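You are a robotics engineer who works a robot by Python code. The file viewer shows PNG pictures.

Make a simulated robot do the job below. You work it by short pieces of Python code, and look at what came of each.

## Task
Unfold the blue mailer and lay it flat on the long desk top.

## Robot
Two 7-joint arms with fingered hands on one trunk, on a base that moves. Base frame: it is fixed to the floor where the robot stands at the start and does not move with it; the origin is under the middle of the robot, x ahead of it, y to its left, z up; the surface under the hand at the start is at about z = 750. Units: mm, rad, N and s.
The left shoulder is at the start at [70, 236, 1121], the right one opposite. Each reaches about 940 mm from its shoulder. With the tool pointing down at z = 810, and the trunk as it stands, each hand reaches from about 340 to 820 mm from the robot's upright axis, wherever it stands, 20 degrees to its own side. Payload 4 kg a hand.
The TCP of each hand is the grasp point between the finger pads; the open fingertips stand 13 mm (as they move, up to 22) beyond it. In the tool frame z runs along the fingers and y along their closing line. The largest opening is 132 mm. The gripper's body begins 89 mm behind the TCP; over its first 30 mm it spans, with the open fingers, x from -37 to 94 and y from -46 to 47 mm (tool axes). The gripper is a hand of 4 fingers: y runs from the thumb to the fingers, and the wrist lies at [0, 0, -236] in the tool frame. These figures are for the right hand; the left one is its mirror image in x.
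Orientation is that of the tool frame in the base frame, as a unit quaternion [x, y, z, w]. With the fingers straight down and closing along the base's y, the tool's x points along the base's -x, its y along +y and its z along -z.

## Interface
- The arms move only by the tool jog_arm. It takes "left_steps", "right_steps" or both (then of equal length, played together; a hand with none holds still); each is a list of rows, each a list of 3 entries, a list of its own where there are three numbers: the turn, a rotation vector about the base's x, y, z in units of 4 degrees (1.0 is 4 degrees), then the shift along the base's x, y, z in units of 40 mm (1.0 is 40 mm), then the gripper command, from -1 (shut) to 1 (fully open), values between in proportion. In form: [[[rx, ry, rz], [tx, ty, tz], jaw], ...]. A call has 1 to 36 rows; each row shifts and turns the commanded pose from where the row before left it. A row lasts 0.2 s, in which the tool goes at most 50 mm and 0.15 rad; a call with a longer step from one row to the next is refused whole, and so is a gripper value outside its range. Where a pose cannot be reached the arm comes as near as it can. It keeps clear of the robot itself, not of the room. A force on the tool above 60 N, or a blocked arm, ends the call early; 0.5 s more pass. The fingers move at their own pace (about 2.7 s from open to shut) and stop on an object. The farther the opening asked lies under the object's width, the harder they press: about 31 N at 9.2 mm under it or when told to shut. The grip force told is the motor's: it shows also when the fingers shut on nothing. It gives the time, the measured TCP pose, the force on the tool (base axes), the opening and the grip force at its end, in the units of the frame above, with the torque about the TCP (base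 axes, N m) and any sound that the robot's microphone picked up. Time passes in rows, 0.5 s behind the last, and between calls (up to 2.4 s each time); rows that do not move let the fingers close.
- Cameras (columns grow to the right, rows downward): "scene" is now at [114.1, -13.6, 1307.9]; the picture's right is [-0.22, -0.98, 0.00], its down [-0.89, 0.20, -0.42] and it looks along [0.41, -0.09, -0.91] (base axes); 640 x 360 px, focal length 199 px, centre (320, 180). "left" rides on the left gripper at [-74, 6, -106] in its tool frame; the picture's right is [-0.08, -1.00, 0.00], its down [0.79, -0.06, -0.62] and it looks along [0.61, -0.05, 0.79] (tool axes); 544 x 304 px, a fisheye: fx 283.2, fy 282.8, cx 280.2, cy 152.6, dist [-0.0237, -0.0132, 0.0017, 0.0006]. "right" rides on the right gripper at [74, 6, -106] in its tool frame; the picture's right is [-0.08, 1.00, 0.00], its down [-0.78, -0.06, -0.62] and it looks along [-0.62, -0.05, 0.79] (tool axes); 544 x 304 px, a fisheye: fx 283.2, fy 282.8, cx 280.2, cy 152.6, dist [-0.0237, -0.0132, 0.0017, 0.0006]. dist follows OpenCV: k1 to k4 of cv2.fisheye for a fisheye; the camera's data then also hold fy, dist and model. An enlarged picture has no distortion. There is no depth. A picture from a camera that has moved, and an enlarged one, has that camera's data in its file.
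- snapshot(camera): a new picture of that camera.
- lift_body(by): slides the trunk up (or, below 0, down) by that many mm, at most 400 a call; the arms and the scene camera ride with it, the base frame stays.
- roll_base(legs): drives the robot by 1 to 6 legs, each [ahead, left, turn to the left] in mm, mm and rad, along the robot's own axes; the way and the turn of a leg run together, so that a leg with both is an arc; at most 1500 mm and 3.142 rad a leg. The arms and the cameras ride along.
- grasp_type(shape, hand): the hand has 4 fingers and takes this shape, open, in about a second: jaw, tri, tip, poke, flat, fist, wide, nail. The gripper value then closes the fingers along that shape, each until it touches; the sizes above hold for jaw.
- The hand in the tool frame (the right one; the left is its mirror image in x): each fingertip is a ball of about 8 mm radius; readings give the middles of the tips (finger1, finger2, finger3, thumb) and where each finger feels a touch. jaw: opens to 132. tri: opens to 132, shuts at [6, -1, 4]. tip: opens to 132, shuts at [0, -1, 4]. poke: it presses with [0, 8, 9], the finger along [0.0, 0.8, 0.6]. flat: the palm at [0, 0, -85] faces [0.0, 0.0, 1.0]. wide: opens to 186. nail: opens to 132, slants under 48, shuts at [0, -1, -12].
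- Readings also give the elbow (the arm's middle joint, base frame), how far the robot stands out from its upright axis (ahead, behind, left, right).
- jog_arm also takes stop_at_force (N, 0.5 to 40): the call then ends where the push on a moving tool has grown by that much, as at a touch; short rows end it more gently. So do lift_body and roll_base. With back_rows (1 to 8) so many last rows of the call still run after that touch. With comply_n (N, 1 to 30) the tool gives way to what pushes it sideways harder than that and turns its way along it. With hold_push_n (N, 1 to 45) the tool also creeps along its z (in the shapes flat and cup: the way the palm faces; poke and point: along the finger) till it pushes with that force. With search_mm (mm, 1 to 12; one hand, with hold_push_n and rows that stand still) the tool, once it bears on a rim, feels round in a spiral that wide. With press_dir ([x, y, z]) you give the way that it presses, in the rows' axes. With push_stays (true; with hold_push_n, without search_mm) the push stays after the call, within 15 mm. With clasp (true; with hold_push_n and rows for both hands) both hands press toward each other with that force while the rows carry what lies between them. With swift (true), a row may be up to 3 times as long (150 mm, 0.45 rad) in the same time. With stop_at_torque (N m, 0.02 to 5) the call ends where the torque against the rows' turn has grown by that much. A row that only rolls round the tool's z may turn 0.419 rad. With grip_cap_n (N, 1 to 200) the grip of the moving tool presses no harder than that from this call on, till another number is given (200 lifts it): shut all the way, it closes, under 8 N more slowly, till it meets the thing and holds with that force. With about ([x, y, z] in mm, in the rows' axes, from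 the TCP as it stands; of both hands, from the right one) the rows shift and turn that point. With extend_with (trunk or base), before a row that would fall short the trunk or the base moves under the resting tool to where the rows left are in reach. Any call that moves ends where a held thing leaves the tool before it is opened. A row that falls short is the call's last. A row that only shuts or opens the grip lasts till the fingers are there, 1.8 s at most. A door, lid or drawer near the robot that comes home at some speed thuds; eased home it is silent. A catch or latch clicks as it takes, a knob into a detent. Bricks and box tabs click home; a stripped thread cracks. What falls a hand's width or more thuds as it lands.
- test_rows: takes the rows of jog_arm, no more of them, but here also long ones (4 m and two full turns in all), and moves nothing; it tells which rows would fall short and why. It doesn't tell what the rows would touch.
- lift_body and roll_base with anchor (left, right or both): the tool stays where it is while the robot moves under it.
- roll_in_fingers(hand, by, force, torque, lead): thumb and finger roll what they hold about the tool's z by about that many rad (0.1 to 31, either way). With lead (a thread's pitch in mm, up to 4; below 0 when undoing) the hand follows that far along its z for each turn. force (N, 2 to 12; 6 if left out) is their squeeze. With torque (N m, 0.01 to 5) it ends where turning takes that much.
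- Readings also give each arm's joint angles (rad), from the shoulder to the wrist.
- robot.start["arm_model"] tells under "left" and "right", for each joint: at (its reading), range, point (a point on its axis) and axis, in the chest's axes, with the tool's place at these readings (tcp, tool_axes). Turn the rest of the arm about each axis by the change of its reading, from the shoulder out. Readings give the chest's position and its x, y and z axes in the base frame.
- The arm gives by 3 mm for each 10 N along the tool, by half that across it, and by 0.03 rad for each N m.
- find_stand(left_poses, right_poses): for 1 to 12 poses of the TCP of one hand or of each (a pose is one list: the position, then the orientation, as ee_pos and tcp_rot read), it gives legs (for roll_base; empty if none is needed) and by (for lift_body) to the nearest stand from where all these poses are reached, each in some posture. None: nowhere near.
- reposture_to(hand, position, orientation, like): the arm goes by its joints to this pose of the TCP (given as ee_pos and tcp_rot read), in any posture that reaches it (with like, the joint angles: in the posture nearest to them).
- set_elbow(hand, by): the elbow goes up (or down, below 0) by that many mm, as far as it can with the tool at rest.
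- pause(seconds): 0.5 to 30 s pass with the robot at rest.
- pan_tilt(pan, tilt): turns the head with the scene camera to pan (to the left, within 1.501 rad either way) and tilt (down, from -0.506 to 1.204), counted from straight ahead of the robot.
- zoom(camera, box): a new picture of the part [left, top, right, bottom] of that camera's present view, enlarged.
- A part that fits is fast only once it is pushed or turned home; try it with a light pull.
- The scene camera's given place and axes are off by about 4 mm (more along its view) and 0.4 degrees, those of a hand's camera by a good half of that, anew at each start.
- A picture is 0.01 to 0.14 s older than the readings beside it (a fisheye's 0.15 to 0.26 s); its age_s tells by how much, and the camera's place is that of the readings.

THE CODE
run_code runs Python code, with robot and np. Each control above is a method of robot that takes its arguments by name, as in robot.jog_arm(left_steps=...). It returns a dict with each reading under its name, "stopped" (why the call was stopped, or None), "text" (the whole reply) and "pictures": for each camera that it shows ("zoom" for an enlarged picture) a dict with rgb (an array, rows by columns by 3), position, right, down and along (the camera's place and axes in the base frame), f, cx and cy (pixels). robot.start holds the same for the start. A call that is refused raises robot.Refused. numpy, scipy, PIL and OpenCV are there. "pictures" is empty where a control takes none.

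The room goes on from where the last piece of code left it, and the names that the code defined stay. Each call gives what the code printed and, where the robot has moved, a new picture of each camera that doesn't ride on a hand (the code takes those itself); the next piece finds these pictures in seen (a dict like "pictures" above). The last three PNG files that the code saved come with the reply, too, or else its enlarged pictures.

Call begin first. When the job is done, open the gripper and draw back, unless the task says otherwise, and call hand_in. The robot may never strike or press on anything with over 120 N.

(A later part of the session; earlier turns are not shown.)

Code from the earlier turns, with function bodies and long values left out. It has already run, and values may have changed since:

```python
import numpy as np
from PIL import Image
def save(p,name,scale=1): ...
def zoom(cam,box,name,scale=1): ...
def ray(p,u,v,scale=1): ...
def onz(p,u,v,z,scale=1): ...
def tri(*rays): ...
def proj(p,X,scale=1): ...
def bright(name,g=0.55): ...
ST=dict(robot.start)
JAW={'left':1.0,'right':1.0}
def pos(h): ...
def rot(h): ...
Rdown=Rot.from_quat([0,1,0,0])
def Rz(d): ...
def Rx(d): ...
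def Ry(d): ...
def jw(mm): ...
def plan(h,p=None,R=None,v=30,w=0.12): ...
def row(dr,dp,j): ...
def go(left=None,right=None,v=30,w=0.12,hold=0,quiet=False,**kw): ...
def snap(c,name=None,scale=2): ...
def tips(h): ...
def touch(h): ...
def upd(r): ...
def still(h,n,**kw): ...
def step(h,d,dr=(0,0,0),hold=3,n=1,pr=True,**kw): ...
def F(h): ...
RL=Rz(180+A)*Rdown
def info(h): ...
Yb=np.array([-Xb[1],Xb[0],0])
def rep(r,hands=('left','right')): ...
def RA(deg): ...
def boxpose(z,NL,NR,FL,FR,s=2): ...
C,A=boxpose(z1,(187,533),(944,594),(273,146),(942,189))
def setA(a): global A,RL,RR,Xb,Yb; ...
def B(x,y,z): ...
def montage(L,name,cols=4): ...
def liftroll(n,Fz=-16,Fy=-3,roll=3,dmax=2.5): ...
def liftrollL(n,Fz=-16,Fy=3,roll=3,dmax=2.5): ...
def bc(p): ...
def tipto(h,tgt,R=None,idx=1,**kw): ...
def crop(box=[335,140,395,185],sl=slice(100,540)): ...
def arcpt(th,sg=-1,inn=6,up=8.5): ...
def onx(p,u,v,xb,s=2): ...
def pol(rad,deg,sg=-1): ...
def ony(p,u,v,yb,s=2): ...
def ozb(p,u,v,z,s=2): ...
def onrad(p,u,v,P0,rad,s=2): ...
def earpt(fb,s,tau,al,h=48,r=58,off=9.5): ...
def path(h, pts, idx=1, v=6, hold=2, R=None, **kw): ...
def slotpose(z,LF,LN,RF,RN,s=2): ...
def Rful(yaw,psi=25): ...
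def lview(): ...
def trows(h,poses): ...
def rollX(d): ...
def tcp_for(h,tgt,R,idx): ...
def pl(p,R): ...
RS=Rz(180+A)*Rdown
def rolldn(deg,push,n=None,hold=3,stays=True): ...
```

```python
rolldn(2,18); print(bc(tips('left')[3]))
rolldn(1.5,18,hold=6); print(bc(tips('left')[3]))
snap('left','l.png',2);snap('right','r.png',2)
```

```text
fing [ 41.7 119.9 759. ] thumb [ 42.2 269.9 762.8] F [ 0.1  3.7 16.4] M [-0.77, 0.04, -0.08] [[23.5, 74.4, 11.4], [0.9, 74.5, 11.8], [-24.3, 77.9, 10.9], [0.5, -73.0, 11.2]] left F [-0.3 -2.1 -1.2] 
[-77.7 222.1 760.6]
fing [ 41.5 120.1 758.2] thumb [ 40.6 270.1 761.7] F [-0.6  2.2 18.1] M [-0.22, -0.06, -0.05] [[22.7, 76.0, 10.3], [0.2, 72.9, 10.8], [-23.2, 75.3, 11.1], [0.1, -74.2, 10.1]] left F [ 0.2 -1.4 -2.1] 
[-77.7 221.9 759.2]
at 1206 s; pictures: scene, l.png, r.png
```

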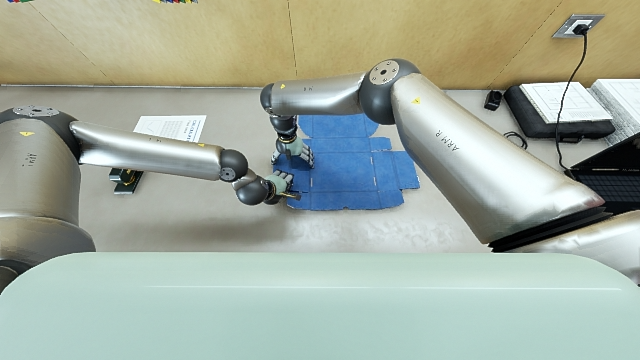

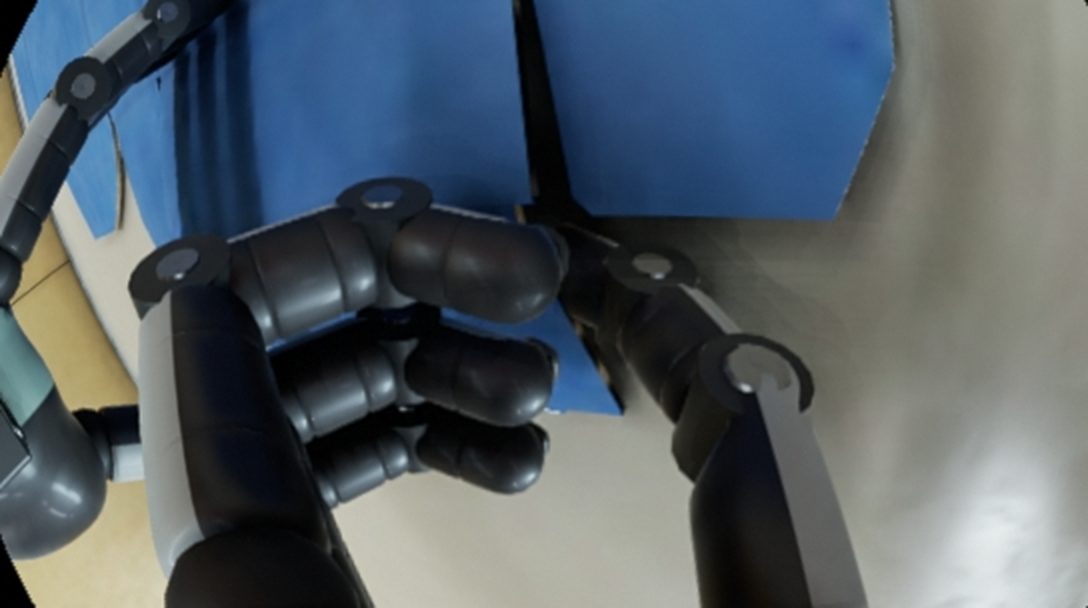

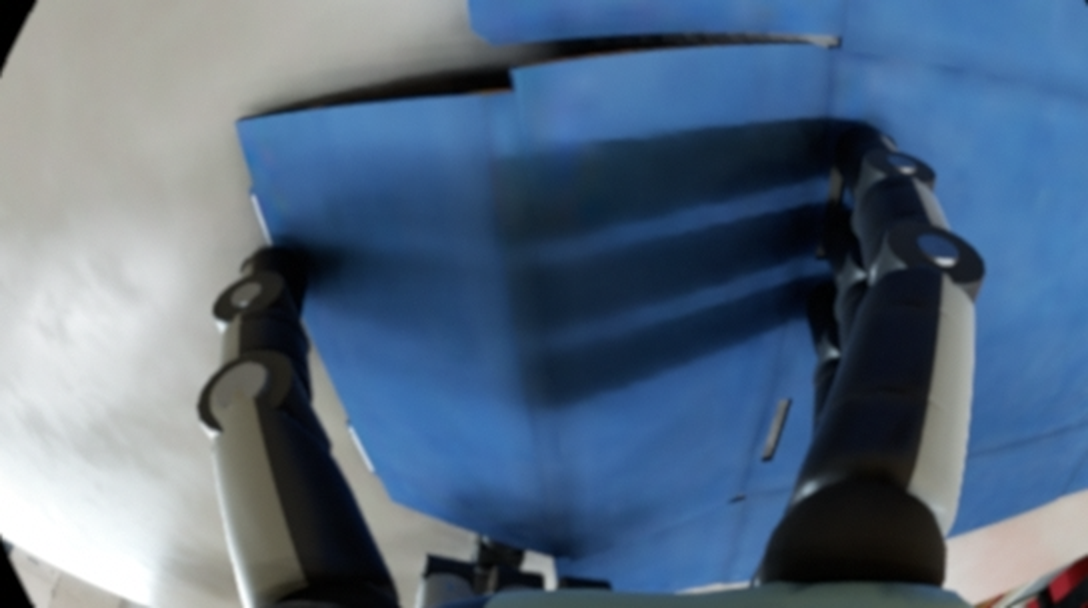

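```python
r=upd(robot.pause(seconds=10))
rolldn(-10,12); rolldn(-9,10)
snap('left','l.png',2)
path('left',[B(-108,232,761),B(-112,240,770)],idx=3,v=3,stop_at_force=4)
path('left',[B(-118,270,790)],idx=3,v=6,stop_at_force=4)
snap('left','l2.png',2);snap('right','r.png',2)
```

```text
fing [ 41.2 117.7 760. ] thumb [ 40.9 264.3 783.3] F [ 1.   2.8 13.9] M [-0.95, 0.01, 0.05] [[24.0, 78.8, 12.0], [0.6, 80.0, 12.0], [-22.6, 78.4, 11.4], None] left F [-0.  0. -0.] 
fing [ 41.2 116.7 760.3] thumb [ 41.  258.8 807.5] F [ 0.3  0.8 12.1] M [-0.78, 0.1, 0.0] [[21.3, 80.0, 10.9], [-0.5, 81.3, 11.0], [-24.1, 81.7, 10.3], None] left F [ 0.2 -0.  -0.1] 
left tip [-111.2  240.   768.4] F [-0.2  0.   0.2] None 
left tip [-118.   268.1  790.7] F [-0.6  0.1 -0.6] None
at 1227 s; pictures: scene, l.png, l2.png, r.png
```

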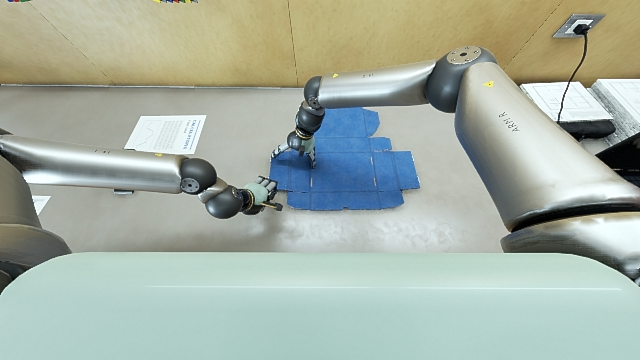

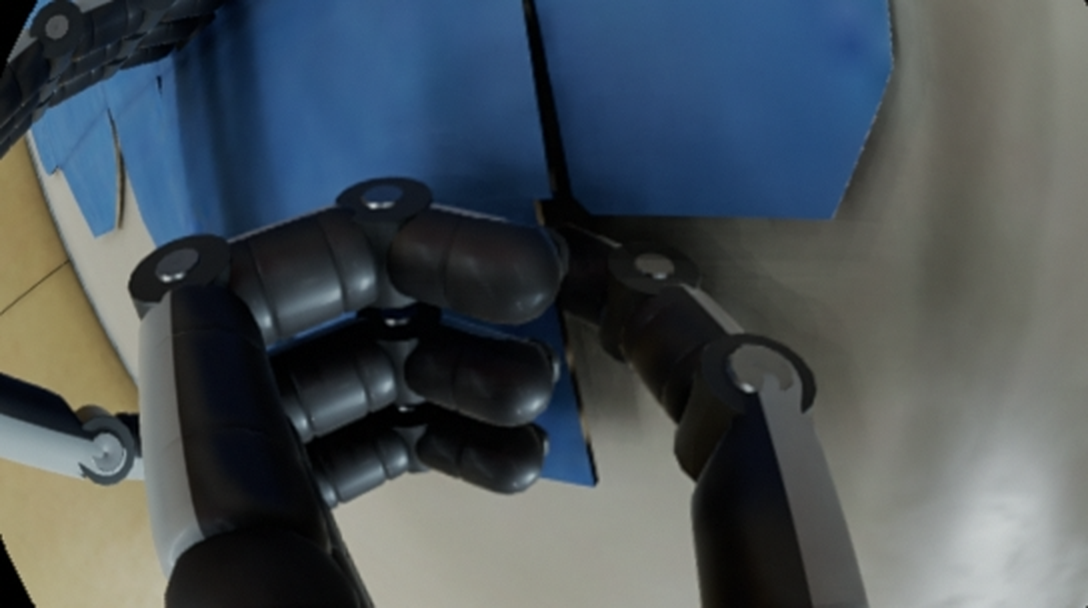

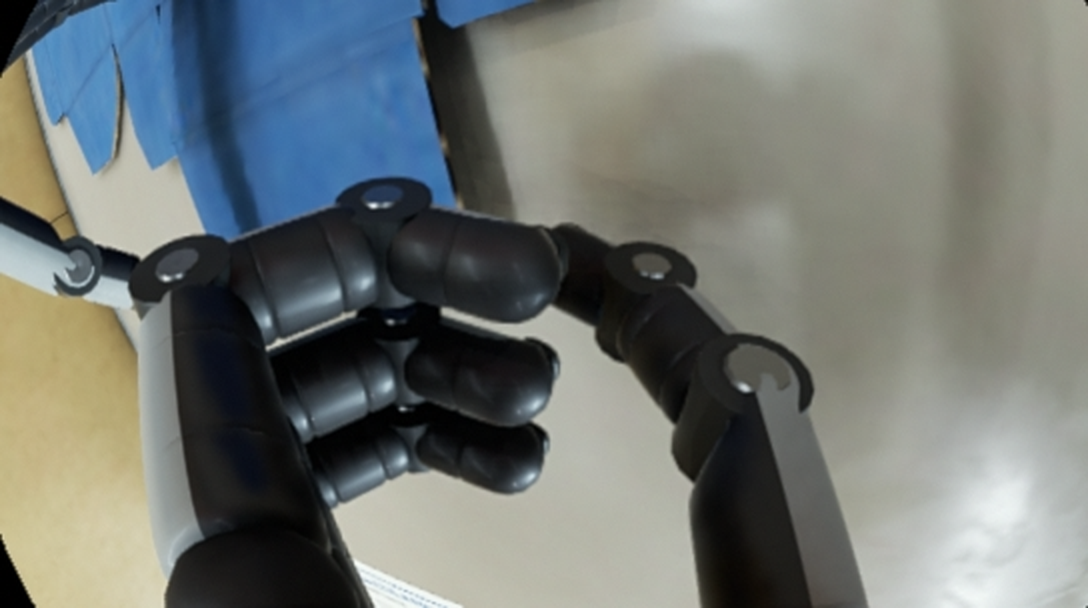

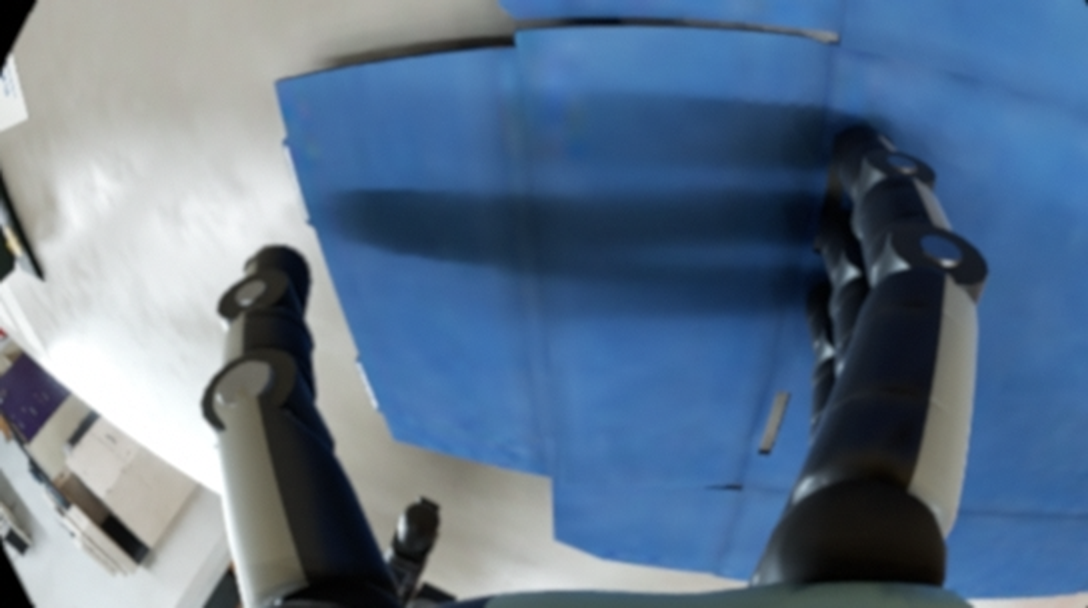

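```python
step('right',[0,0,12],n=3,hold=1)
go(right=dict(d=[0,-10,60]),v=20)
go(right=dict(p=[500,-380,930],R=RS),v=35,hold=1)
go(left=dict(d=[30,40,50]),v=20)
go(left=dict(p=[470,330,920],R=RL),v=30,hold=2)
r=upd(robot.grasp_type(shape='jaw',hand='left')); JAW['left']=1
z3=zoom('scene',[200,80,460,226],'z3.png',2)
```

```text
[533.9 102.7 795.4] F [ 0.1 -0.7 -0.1] other [-0.6  0.4  0.4] t None  []
right p [534.1  90.3 854.8] F [ 0.1 -0.4 -0.9] M [0.02, 0.03, 0.03] w 131.6 g 0.1 y [0.04, -0.94, -0.33] z [-0.01, 0.33, -0.94] t None
right p [ 497.9 -378.   932.6] F [ 0.3  0.1 -0.9] M [0.0, -0.03, 0.02] w 131.6 g 0.1 y [0.03, -1.0, -0.0] z [-0.0, 0.0, -1.0] t None
left p [402.4 221.4 844.9] F [ 0.5 -0.1 -0.5] M [-0.01, 0.0, 0.02] w 0.1 g 0.1 y [0.85, -0.31, 0.42] z [0.39, -0.15, -0.91] t None
left p [470.4 330.7 918.8] F [-0.2 -0.2  0.1] M [0.02, 0.01, -0.02] w 0.1 g 0.2 y [0.03, -1.0, 0.0] z [0.0, -0.0, -1.0] t None
at 1239 s; pictures: scene, z3.png
```

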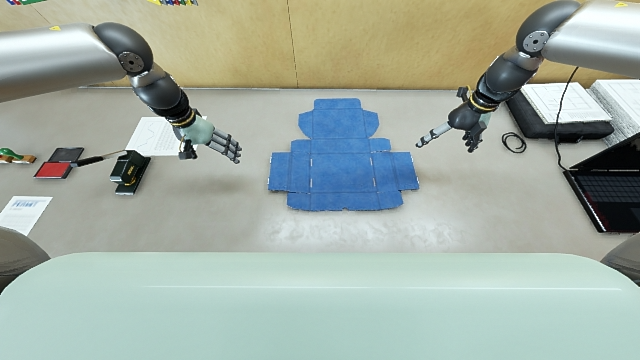

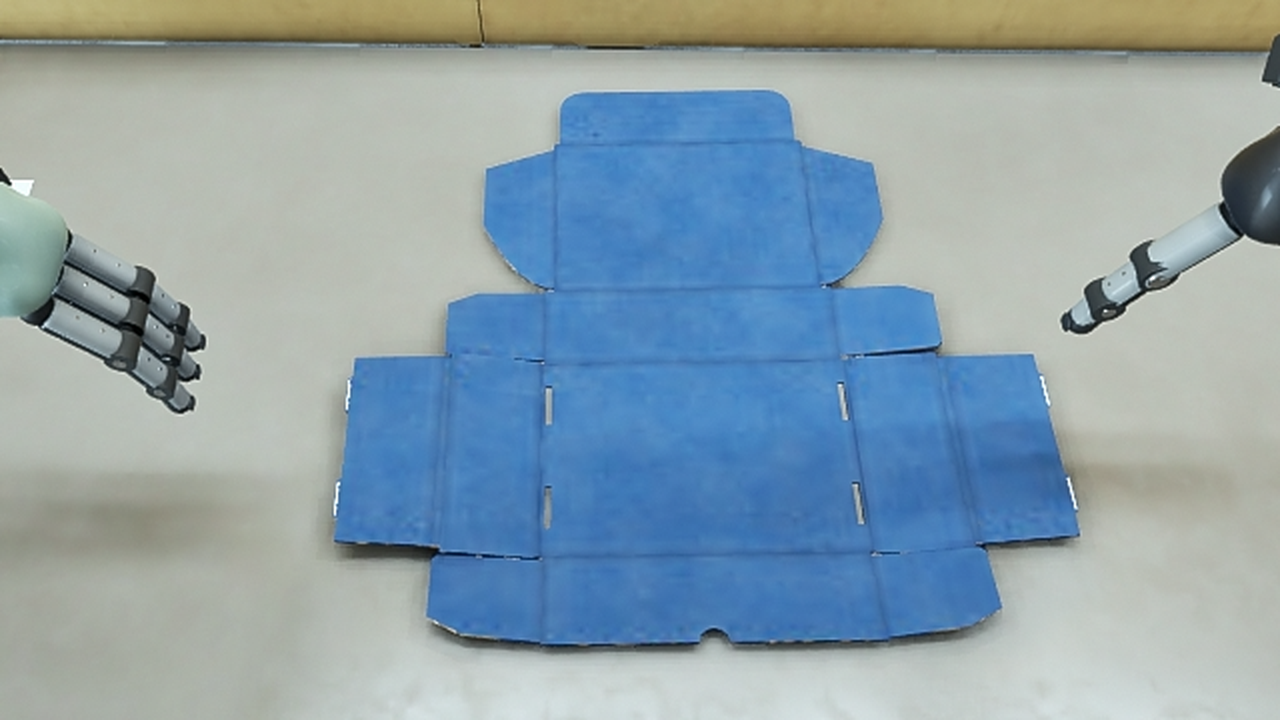

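```python
c_,a_=slotpose(z3,(549,405),(548,507),(843,401),(858,503))
setA(a_); C=c_+Yb*3
for nm,uv in dict(Lfar=(356,358),Lnear=(335,542),Rfar=(1032,354),Rnear=(1080,536)).items():
    print(nm, onx(z3,*uv,83 if 'far' in nm else -83,2))
for nm,uv in dict(Lcf=(447,357),Lcn=(439,552),Lhf=(544,362),Lhn=(541,558),Rhf=(846,358),Rhn=(873,552),Rcf=(940,353),Rcn=(976,545),RBE=(942,346),RBE2=(933,294),LBE=(447,352),LBE2=(448,303),LFE=(427,618),LFE0=(433,559),RFE=(1001,607),RFE0=(986,547),FWl=(545,644),FWr=(889,639)).items():
    print(nm, bc(onz(z3,*uv,752.7,2)))
JAW['left']=jw(20); JAW['right']=jw(20)
RLp=Rz(180+A)*Rdown
go(left=dict(p=B(0,178,830),R=RLp,j=jw(20)),right=dict(p=B(124,-168,830),R=RLp,j=jw(20)),v=25,hold=8)
print([bc(t) for t in tips('left')],[bc(t) for t in tips('right')])
```

```text
[array([450.1,  33.6, 752.7]), array([ 453.9, -206.6,  752.7]), array([542.6,  34.8, 752.7]), array([ 546.8, -205.6,  752.7])] [498.4 -86.  752.7] 0.9568668645713232
Lfar [ 83.  274.  769.9]
Lnear [-83.  273.1 774.1]
Rfar [  83.  -282.2  763.4]
Rnear [ -83.  -280.8  766.3]
Lcf [ 94.8 202.6 752.7]
Lcn [-82.9 199.6 752.7]
Lhf [ 88.5 121.3 752.7]
Lhn [-89.  122.5 752.7]
Rhf [  88.7 -131.5  752.7]
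Rhn [ -87.9 -128.6  752.7]
Rcf [  92.5 -211.1  752.7]
Rcn [ -83.3 -207.5  752.7]
RBE [  99.6 -214.   752.7]
RBE2 [ 154.3 -215.8  752.7]
LBE [ 99.8 202.9 752.7]
LBE2 [150.9 204.6 752.7]
LFE [-135.3  205.5  752.7]
LFE0 [-88.6 203.8 752.7]
RFE [-133.2 -216.4  752.7]
RFE0 [ -85.  -214.8  752.7]
FWl [-156.4  119.   752.7]
FWr [-156.4 -130.2  752.7]
left p [496.4  94.6 829.4] F [-0.2  0.1  0. ] M [-0.01, -0.01, 0.01] w 20.1 g 0.1 y [0.02, -1.0, -0.0] z [-0.0, -0.0, -1.0] t None
right p [ 626.7 -248.   831. ] F [ 0.  -0.1 -0.1] M [-0.04, 0.01, -0.01] w 19.8 g 0.0 y [0.01, -1.0, -0.0] z [0.0, 0.0, -1.0] t None
[array([-21.7, 161.1, 824. ]), array([  0.9, 159.3, 824.4]), array([ 24.3, 160.7, 824.3]), array([  0.5, 197.2, 826.9])] [array([ 148.5, -184.7,  826. ]), array([ 125.7, -185.4,  825.8]), array([ 102.7, -184.7,  825.7]), array([ 125.5, -148.1,  828.1])]
at 1243 s; pictures: scene
```

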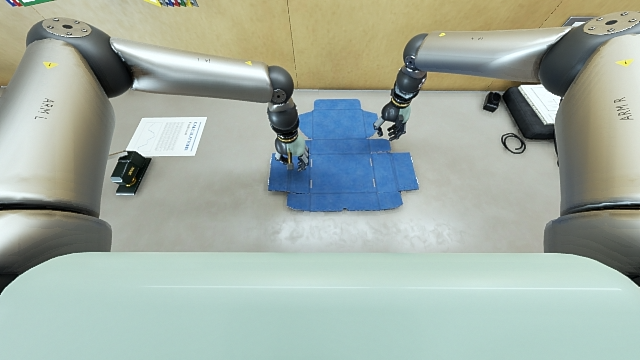

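```python
def press(h,n=8):
    r=step(h,[0,0,-(pos(h)[2]-772)],n=max(2,int((pos(h)[2]-772)/8)),hold=2,pr=False,stop_at_force=5)
    r=still(h,12,hold_push_n=n,press_dir=[0,0,-1],push_stays=True)
    print(h,bc(pos(h)),F(h),[t is not None for t in (ST.get(h+'_touch') or [])])
press('left'); press('right')
for i in range(3): r=upd(robot.pause(seconds=30))
rep(r)
```

```text
left [ -0.2 175.9 767.4] [-0.5  0.3  6.7] [False, False, False, True]
right [ 126.6 -166.4  768.2] [-1.5 -0.9  7.4] [False, True, True, True]
left p [495.6  94.1 767.4] F [-0.5  0.   8. ] M [0.12, 0.0, 0.01] w 22.2 g 0.1 y [0.02, -1.0, 0.0] z [0.0, 0.0, -1.0] t [None, None, [23.0, 16.6, 13.6], [-1.2, -21.9, 14.3]]
right p [ 628.3 -249.1  767.1] F [ 0.1 -0.   7.9] M [-0.1, -0.02, -0.02] w 20.4 g 0.0 y [0.01, -1.0, 0.0] z [0.0, -0.0, -1.0] t [[20.8, 17.4, 14.6], None, [-24.7, 16.3, 14.4], [-2.6, -21.8, 14.0]]
at 1344 s; pictures: scene
```

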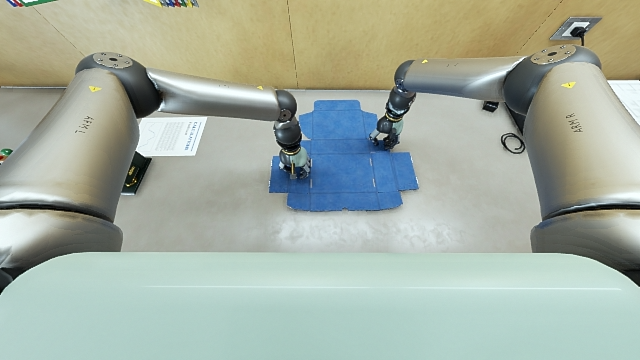

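```python
go(left=dict(d=[0,0,45]),right=dict(d=[0,0,45]),v=10,hold=1,quiet=True)
trows('left',[(B(-120,168,812),RLp),(B(-120,168,766),RLp)])
trows('right',[(B(-120,-168,812),RLp),(B(-120,-168,766),RLp)])
```

```text
every row is in reach
left fingertips at the last pose, as now bent (base frame): [[353.0, 65.0, 760.0], [376.0, 66.0, 760.0], [399.0, 66.0, 760.0], [375.0, 104.0, 761.0]]
every row is in reach
right fingertips at the last pose, as now bent (base frame): [[404.0, -272.0, 761.0], [381.0, -273.0, 761.0], [358.0, -274.0, 761.0], [381.0, -235.0, 762.0]]
at 1346 s; pictures: scene
```

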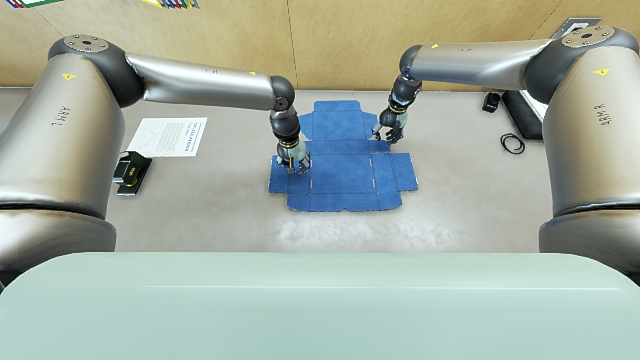

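```python
go(left=dict(p=B(-119,166,812),R=RLp),right=dict(p=B(-119,-166,812),R=RLp),v=25,hold=2)
press('left'); press('right')
for i in range(3): r=upd(robot.pause(seconds=30))
rep(r)
go(left=dict(d=[0,0,45]),right=dict(d=[0,0,45]),v=10,hold=1,quiet=True)
go(left=dict(p=B(124,166,812),R=RLp),right=dict(p=B(0,-182,812),R=RLp),v=25,hold=2)
press('left'); press('right')
for i in range(3): r=upd(robot.pause(seconds=30))
rep(r)
go(left=dict(d=[0,0,45]),right=dict(d=[0,0,45]),v=10,hold=1,quiet=True)
go(left=dict(p=[470,330,920]),right=dict(p=[500,-420,920]),v=30,hold=2)
z4=zoom('scene',[200,80,460,226],'z4.png',2)
```

```text
left p [376.5  80.8 809.6] F [ 0.3 -0.  -0.2] M [0.0, 0.0, 0.03] w 21.7 g 0.0 y [0.02, -1.0, 0.0] z [-0.0, -0.0, -1.0] t None
right p [ 382.2 -253.4  813.8] F [0.1 0.1 0.1] M [-0.02, 0.01, 0.04] w 19.4 g 0.1 y [0.01, -1.0, 0.0] z [-0.0, -0.0, -1.0] t None
left [-117.8  166.3  767.7] [-0.3  0.9  6.5] [True, False, False, True]
right [-120.4 -168.1  767. ] [-0.9  0.   7.3] [True, True, True, True]
left p [376.9  81.6 767.5] F [ 0.  -0.2  7.4] M [0.11, 0.0, 0.01] w 20.3 g 0.1 y [0.02, -1.0, -0.0] z [-0.0, 0.0, -1.0] t [[-22.4, 16.7, 14.2], None, None, [0.2, -21.0, 14.6]]
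right p [ 381.2 -253.   767.4] F [-0.2 -0.1  7.8] M [0.06, -0.05, -0.02] w 20.3 g 0.0 y [0.02, -1.0, 0.0] z [0.0, 0.0, -1.0] t [[23.5, 17.4, 15.8], None, None, [-0.1, -21.6, 14.7]]
left p [620.6  85.  809.2] F [ 0.1  0.3 -0.1] M [0.02, 0.0, 0.02] w 20.8 g 0.0 y [0.02, -1.0, 0.0] z [0.0, 0.0, -1.0] t None
right p [ 501.5 -265.   813.5] F [ 0.3 -0.1 -0.1] M [0.04, 0.0, 0.01] w 20.8 g 0.0 y [0.02, -1.0, 0.0] z [0.0, 0.0, -1.0] t None
left [124.6 164.7 767.8] [-1.   0.3  7.1] [True, True, False, True]
right [  -0.6 -184.3  767.2] [-0.3 -0.3  6.7] [True, False, True, True]
left p [620.9  84.  768.4] F [ 0.3 -0.   7.8] M [0.07, 0.04, -0.01] w 21.1 g 0.0 y [0.02, -1.0, 0.0] z [0.0, 0.0, -1.0] t [[-23.6, 16.8, 13.7], None, None, [-1.5, -21.1, 14.1]]
right p [ 502.7 -265.4  767.7] F [ 0.1 -0.3  8.1] M [0.04, 0.1, 0.03] w 22.0 g 0.1 y [0.02, -1.0, 0.0] z [0.0, 0.0, -1.0] t [None, None, [-24.3, 17.2, 14.8], [-2.0, -22.0, 13.6]]
left p [465.7 332.6 921.2] F [-0.1 -0.   0.1] M [0.02, 0.0, 0.0] w 21.3 g 0.0 y [0.02, -1.0, 0.0] z [0.0, -0.0, -1.0] t None
right p [ 499.8 -418.9  919.6] F [-0.2  0.   0.1] M [-0.03, -0.01, 0.01] w 20.6 g 0.2 y [0.02, -1.0, 0.0] z [0.0, -0.0, -1.0] t None
at 1559 s; pictures: scene, z4.png
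```

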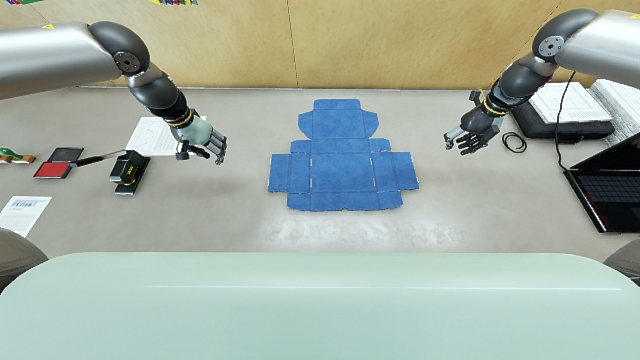

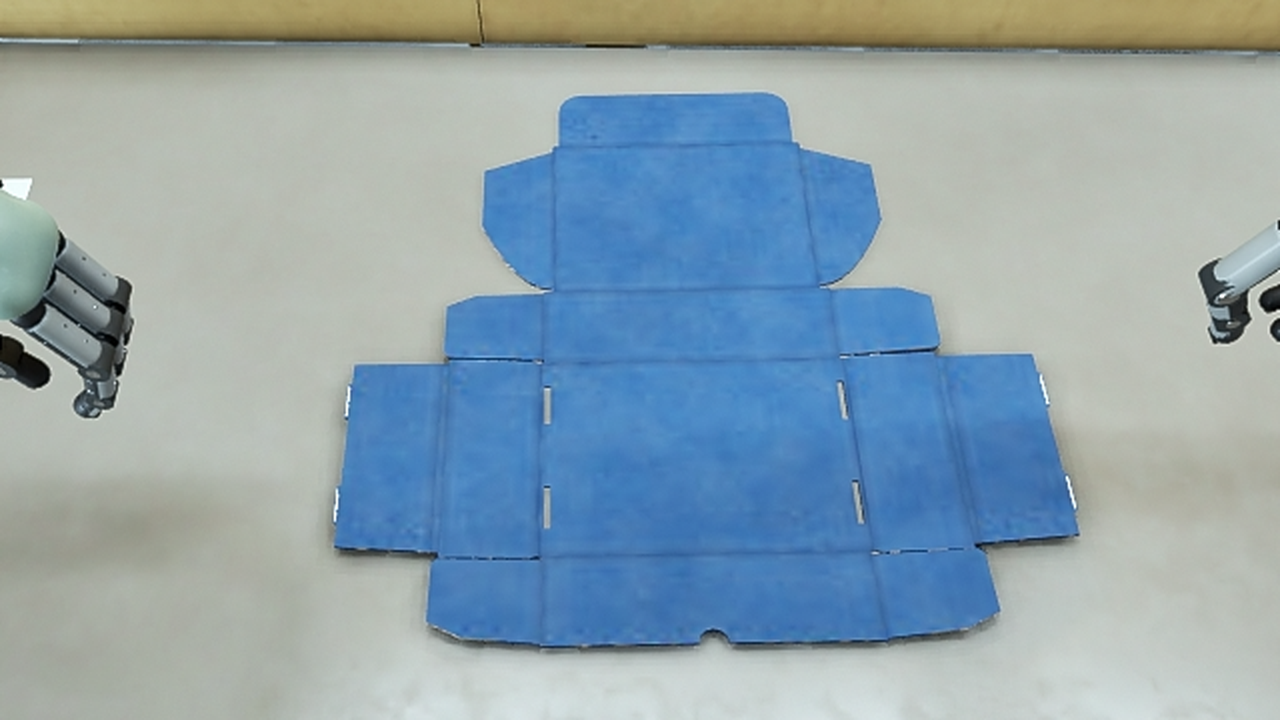

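```python
RLs=Rx(-35)*Rz(90)*Rdown; RRs=Rx(35)*Rz(-90)*Rdown
print(np.round(RRs.as_matrix(),2))
JAW['left']=1;JAW['right']=1
trows('left',[([500,270,860],RLs),([500,270,800],RLs)])
trows('right',[([500,-440,860],RRs),([500,-440,800],RRs)])
RRs2=Rx(35)*Rz(90)*Rdown
print(np.round(RRs2.as_matrix(),2))
trows('right',[([500,-440,860],RRs2),([500,-440,800],RRs2)])
```

```text
[[-0.   1.  -0. ]
 [ 0.8  0.   0.6]
 [ 0.6  0.  -0.8]]
every row is in reach
left fingertips at the last pose, as now bent (base frame): [[484.0, 284.0, 782.0], [484.0, 265.0, 795.0], [484.0, 247.0, 808.0], [522.0, 266.0, 797.0]]
right hand would fall short: row 1, 2 (row 1: joint 3, 7 at its end (1 is at the shoulder); short by 45.0 mm and 1.187 rad; another posture of the arm reaches the last pose; with extend_with the robot looks for a place from which the rows are in reach)
right fingertips at the last pose, as now bent (base frame): [[518.0, -419.0, 810.0], [518.0, -438.0, 796.0], [518.0, -456.0, 783.0], [481.0, -439.0, 798.0]]
[[-0.  -1.   0. ]
 [-0.8  0.   0.6]
 [-0.6  0.  -0.8]]
every row is in reach
right fingertips at the last pose, as now bent (base frame): [[482.0, -456.0, 783.0], [482.0, -438.0, 796.0], [482.0, -419.0, 810.0], [519.0, -439.0, 798.0]]
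at 1559 s; pictures: scene
```

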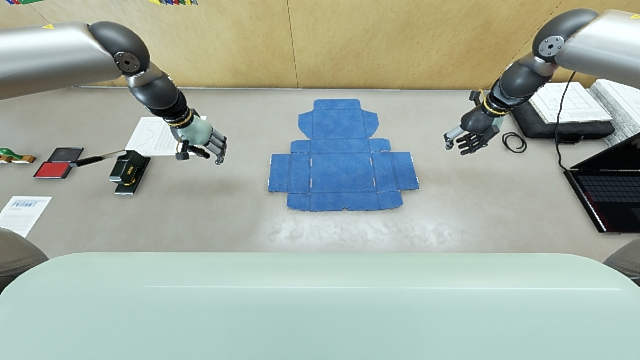

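```python
go(left=dict(p=[500,275,880],R=RLs,j=1),right=dict(p=[500,-445,880],R=RRs2,j=1),v=25,hold=2)
go(left=dict(p=[500,275,805],R=RLs),right=dict(p=[500,-445,805],R=RRs2),v=15,hold=4,stop_at_force=4)
pl_=snap('left','l.png',2); pr_=snap('right','r.png',2)
print(pl_['position'],pr_['position'])
```

```text
left p [503.4 273.2 878.3] F [-0.1 -0.3 -0.4] M [-0.01, 0.02, 0.0] w 131.6 g 0.0 y [-1.0, 0.0, -0.0] z [0.0, -0.58, -0.82] t None
right p [ 501.7 -444.9  881.1] F [-0.   0.1  0.2] M [-0.03, 0.01, 0.03] w 132.1 g 0.1 y [-1.0, -0.0, -0.01] z [0.0, 0.58, -0.82] t None
left p [498.3 275.8 805.6] F [ 0.3  0.1 -0.1] M [0.02, 0.01, -0.02] w 131.6 g 0.1 y [-1.0, 0.0, 0.0] z [-0.0, -0.57, -0.82] t None
right p [ 493.9 -444.1  804.4] F [ 0.3 -0.3 -0.2] M [-0.02, -0.03, 0.0] w 132.1 g 0.2 y [-1.0, 0.0, 0.0] z [0.0, 0.57, -0.82] t None
[494.6 396.7 850.5] [ 487.9 -564.1  850.5]
at 1567 s; pictures: scene, l.png, r.png
```

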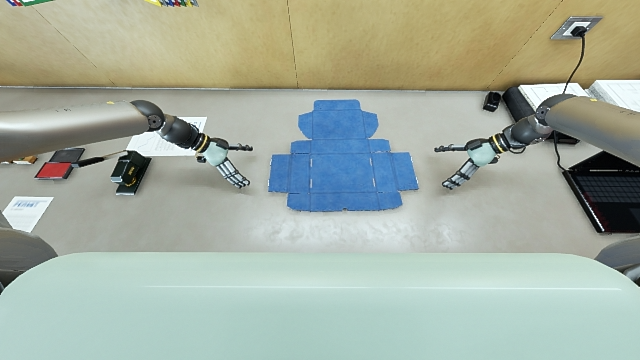

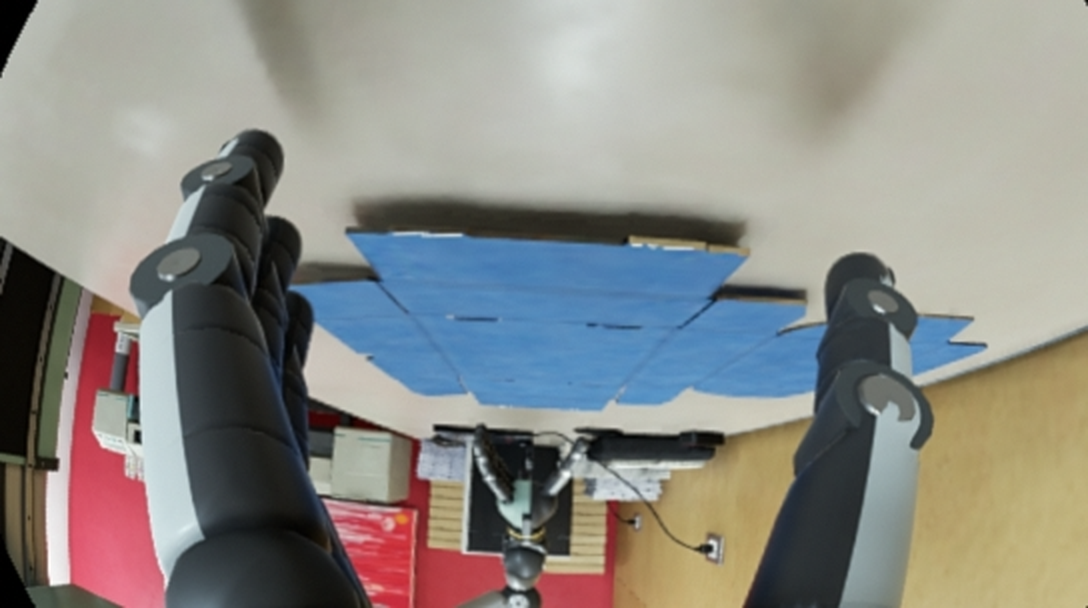

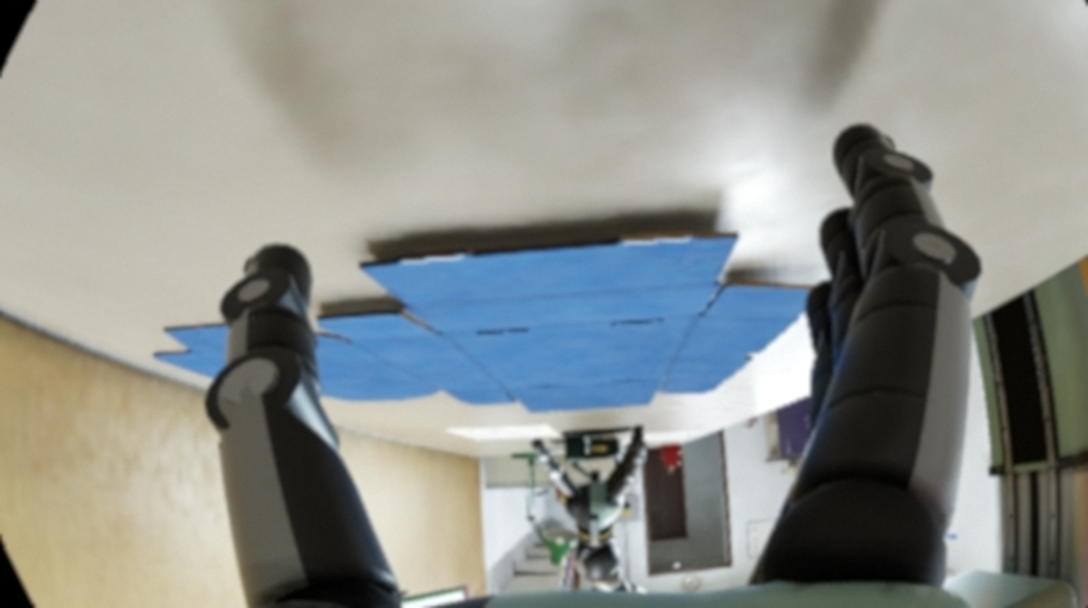

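```python
def t2(a,uva,b,uvb):
    o1,d1=ray(a,*uva,2);o2,d2=ray(b,*uvb,2)
    M=np.array([d1,-d2]).T; t=np.linalg.lstsq(M,o2-o1,rcond=None)[0]
    p,q=o1+d1*t[0],o2+d2*t[1]; return bc(q), round(float(np.linalg.norm(p-q)),1)
print('L near',t2(z4,(335,547),pl_,(346,233)))
print('L far',t2(z4,(355,365),pl_,(750,254)))
print('L back ear',t2(z4,(447,305),pl_,(806,303)))
print('L back ear near',t2(z4,(446,355),pl_,(718,298)))
print('L front ear',t2(z4,(432,560),pl_,(376,280)))
print('L dust flap',t2(z4,(485,171),pl_,(974,320)))
print('L tuck',t2(z4,(560,108),pl_,(987,346)))
print('R near',t2(z4,(1079,535),pr_,(738,237)))
print('R far',t2(z4,(1031,354),pr_,(360,267)))
print('R back ear',t2(z4,(932,296),pr_,(318,318)))
print('R back ear near',t2(z4,(940,347),pr_,(402,312)))
print('R front ear',t2(z4,(985,548),pr_,(725,284)))
print('R dust flap',t2(z4,(871,165),pr_,(164,330)))
print('R tuck',t2(z4,(788,104),pr_,(153,355)))
print('slot L',t2(z4,(547,507),pl_,(474,319)),t2(z4,(547,405),pl_,(615,326)))
print('slot R',t2(z4,(858,502),pr_,(637,321)),t2(z4,(842,400),pr_,(503,331)))
```

```text
L near (array([-78.7, 274.9, 760.8]), 3.1)
L far (array([ 87.4, 277.4, 761.8]), 5.4)
L back ear (array([149.6, 205.6, 757.1]), 4.1)
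L back ear near (array([ 97.2, 203.2, 756.4]), 3.1)
L front ear (array([-85.8, 202. , 755.9]), 5.4)
L dust flap (array([310.8, 181. , 753.2]), 7.0)
L tuck (array([395.2, 112.4, 754.3]), 10.2)
R near (array([ -75.8, -279.5,  763.9]), 5.9)
R far (array([  78.2, -279. ,  764.2]), 2.8)
R back ear (array([ 137.4, -207.3,  761.9]), 5.3)
R back ear near (array([  85.9, -206. ,  761.5]), 4.7)
R front ear (array([ -84.6, -209.4,  759.7]), 4.6)
R dust flap (array([ 294.7, -178.4,  753.1]), 7.1)
R tuck (array([ 376.8, -110.5,  754.1]), 5.0)
slot L (array([-41.4, 117.2, 751.2]), 4.4) (array([ 52.6, 118.5, 751.3]), 5.3)
slot R (array([ -43.4, -122.8,  752.1]), 2.3) (array([  45.5, -122.2,  752.6]), 1.1)
at 1567 s; pictures: none, as the robot has not moved
```

```python
go(left=dict(d=[0,0,100]),right=dict(d=[0,0,100]),v=20,hold=1,quiet=True)
go(left=dict(p=[470,340,980],R=RLp,j=1),right=dict(p=[490,-440,980],R=RLp,j=1),v=25,hold=3)
r=upd(robot.pause(seconds=30)); r=upd(robot.pause(seconds=30))
z5=zoom('scene',[200,80,460,226],'z5.png',2)
s=snap('scene','s.png',2)
s0=robot.start['pictures']['scene']
# reproject the start picture onto the present view through the desk plane
import cv2
P=np.array([[300,600,750],[300,-900,750],[900,600,750],[900,-900,750]],float)
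H=cv2.getPerspectiveTransform(np.float32([proj(s0,p,2) for p in P]),np.float32([proj(s,p,2) for p in P]))
im0=cv2.warpPerspective(cv2.resize(s0['rgb'],None,fx=2,fy=2,interpolation=cv2.INTER_CUBIC),H,(1280,720))
Image.fromarray(im0).save('start_warp.png')
```

```text
left p [471.6 339.  984.3] F [-0.1  0.1 -0.2] M [0.0, 0.01, -0.01] w 131.6 g 0.1 y [0.02, -1.0, -0.01] z [0.0, 0.01, -1.0] t None
right p [ 491.9 -437.1  980.3] F [-0.1 -0.1  0. ] M [-0.01, 0.0, 0.01] w 132.1 g 0.0 y [0.02, -1.0, -0.0] z [-0.0, 0.0, -1.0] t None
at 1632 s; pictures: scene, z5.png, s.png, start_warp.png
```

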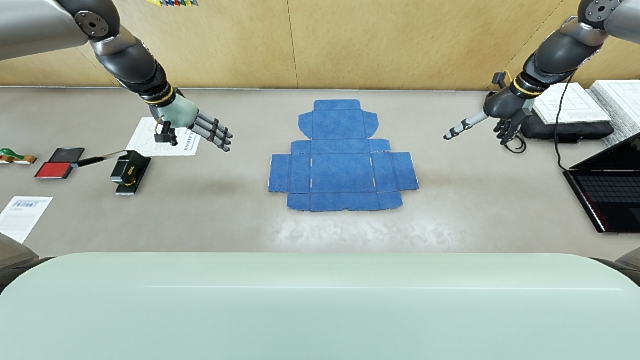

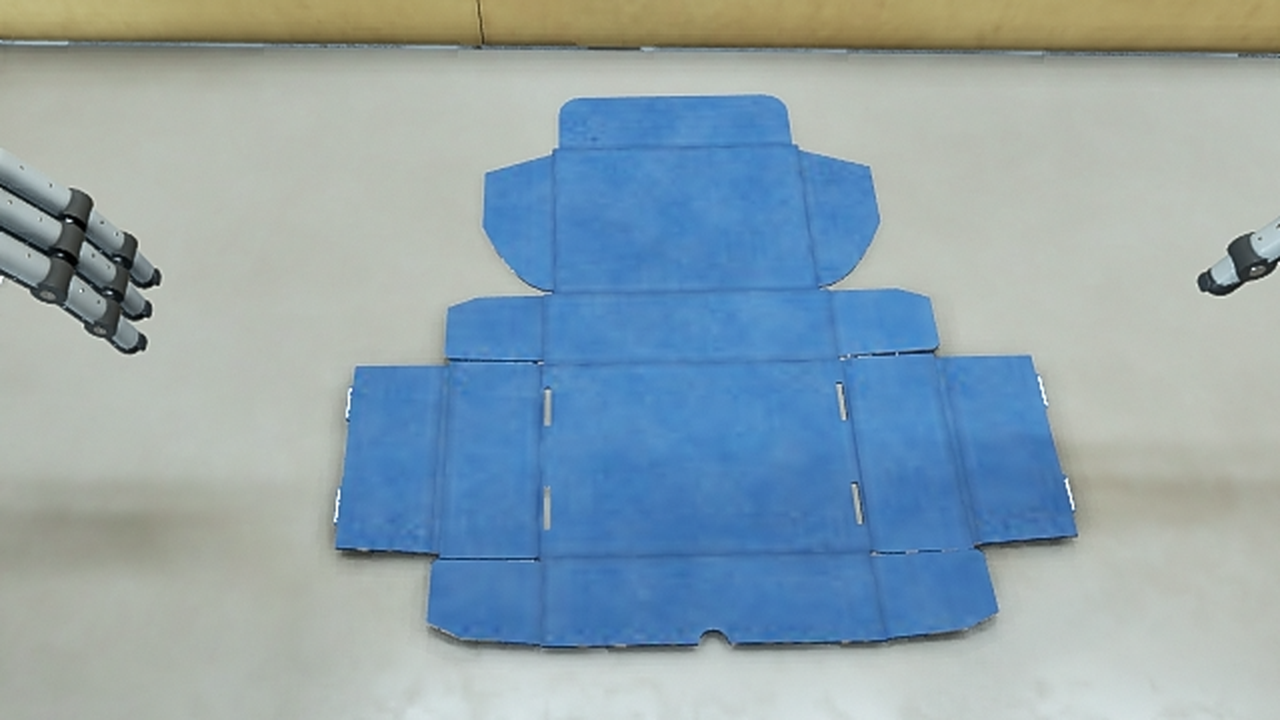

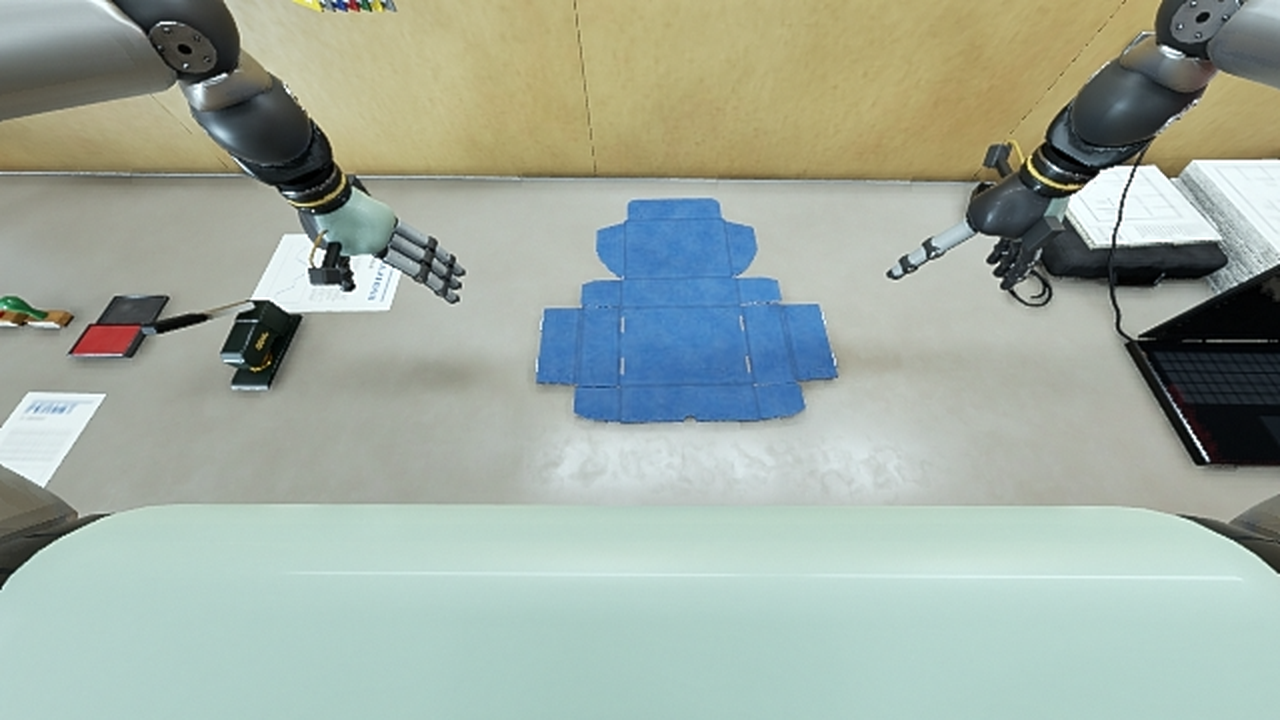

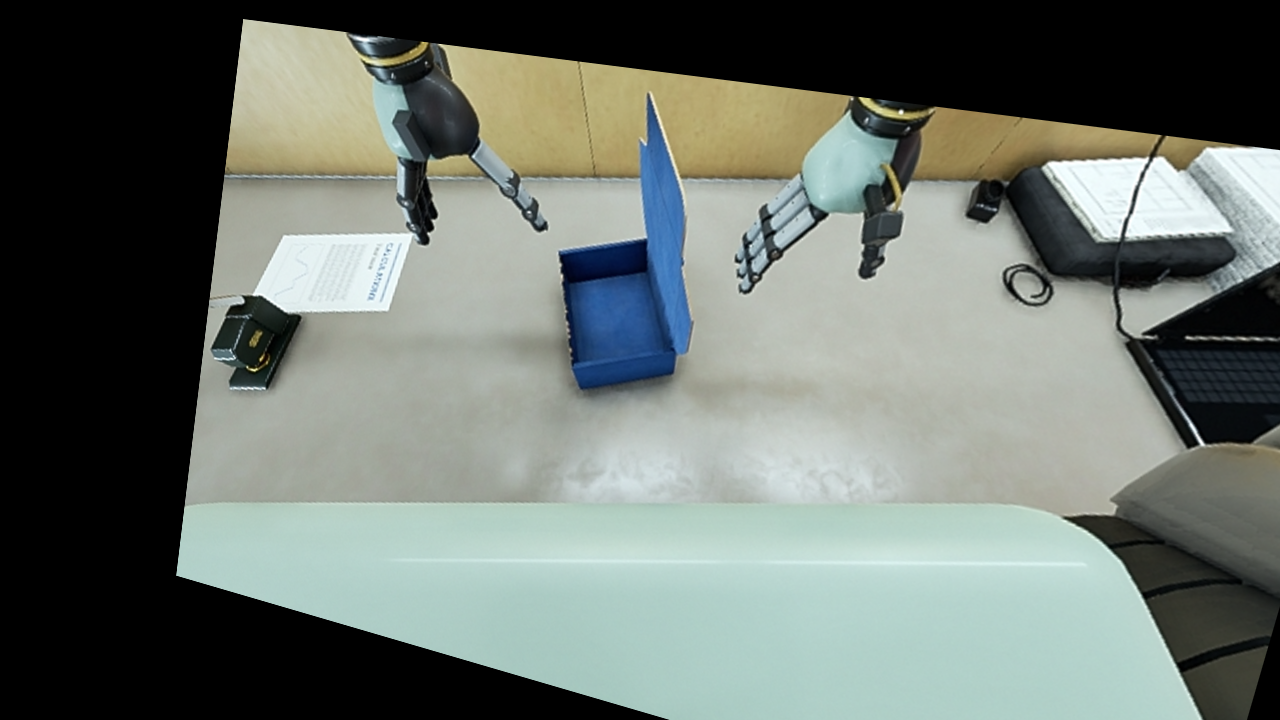

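Request:
hand_in()

```text
Handed in.
```

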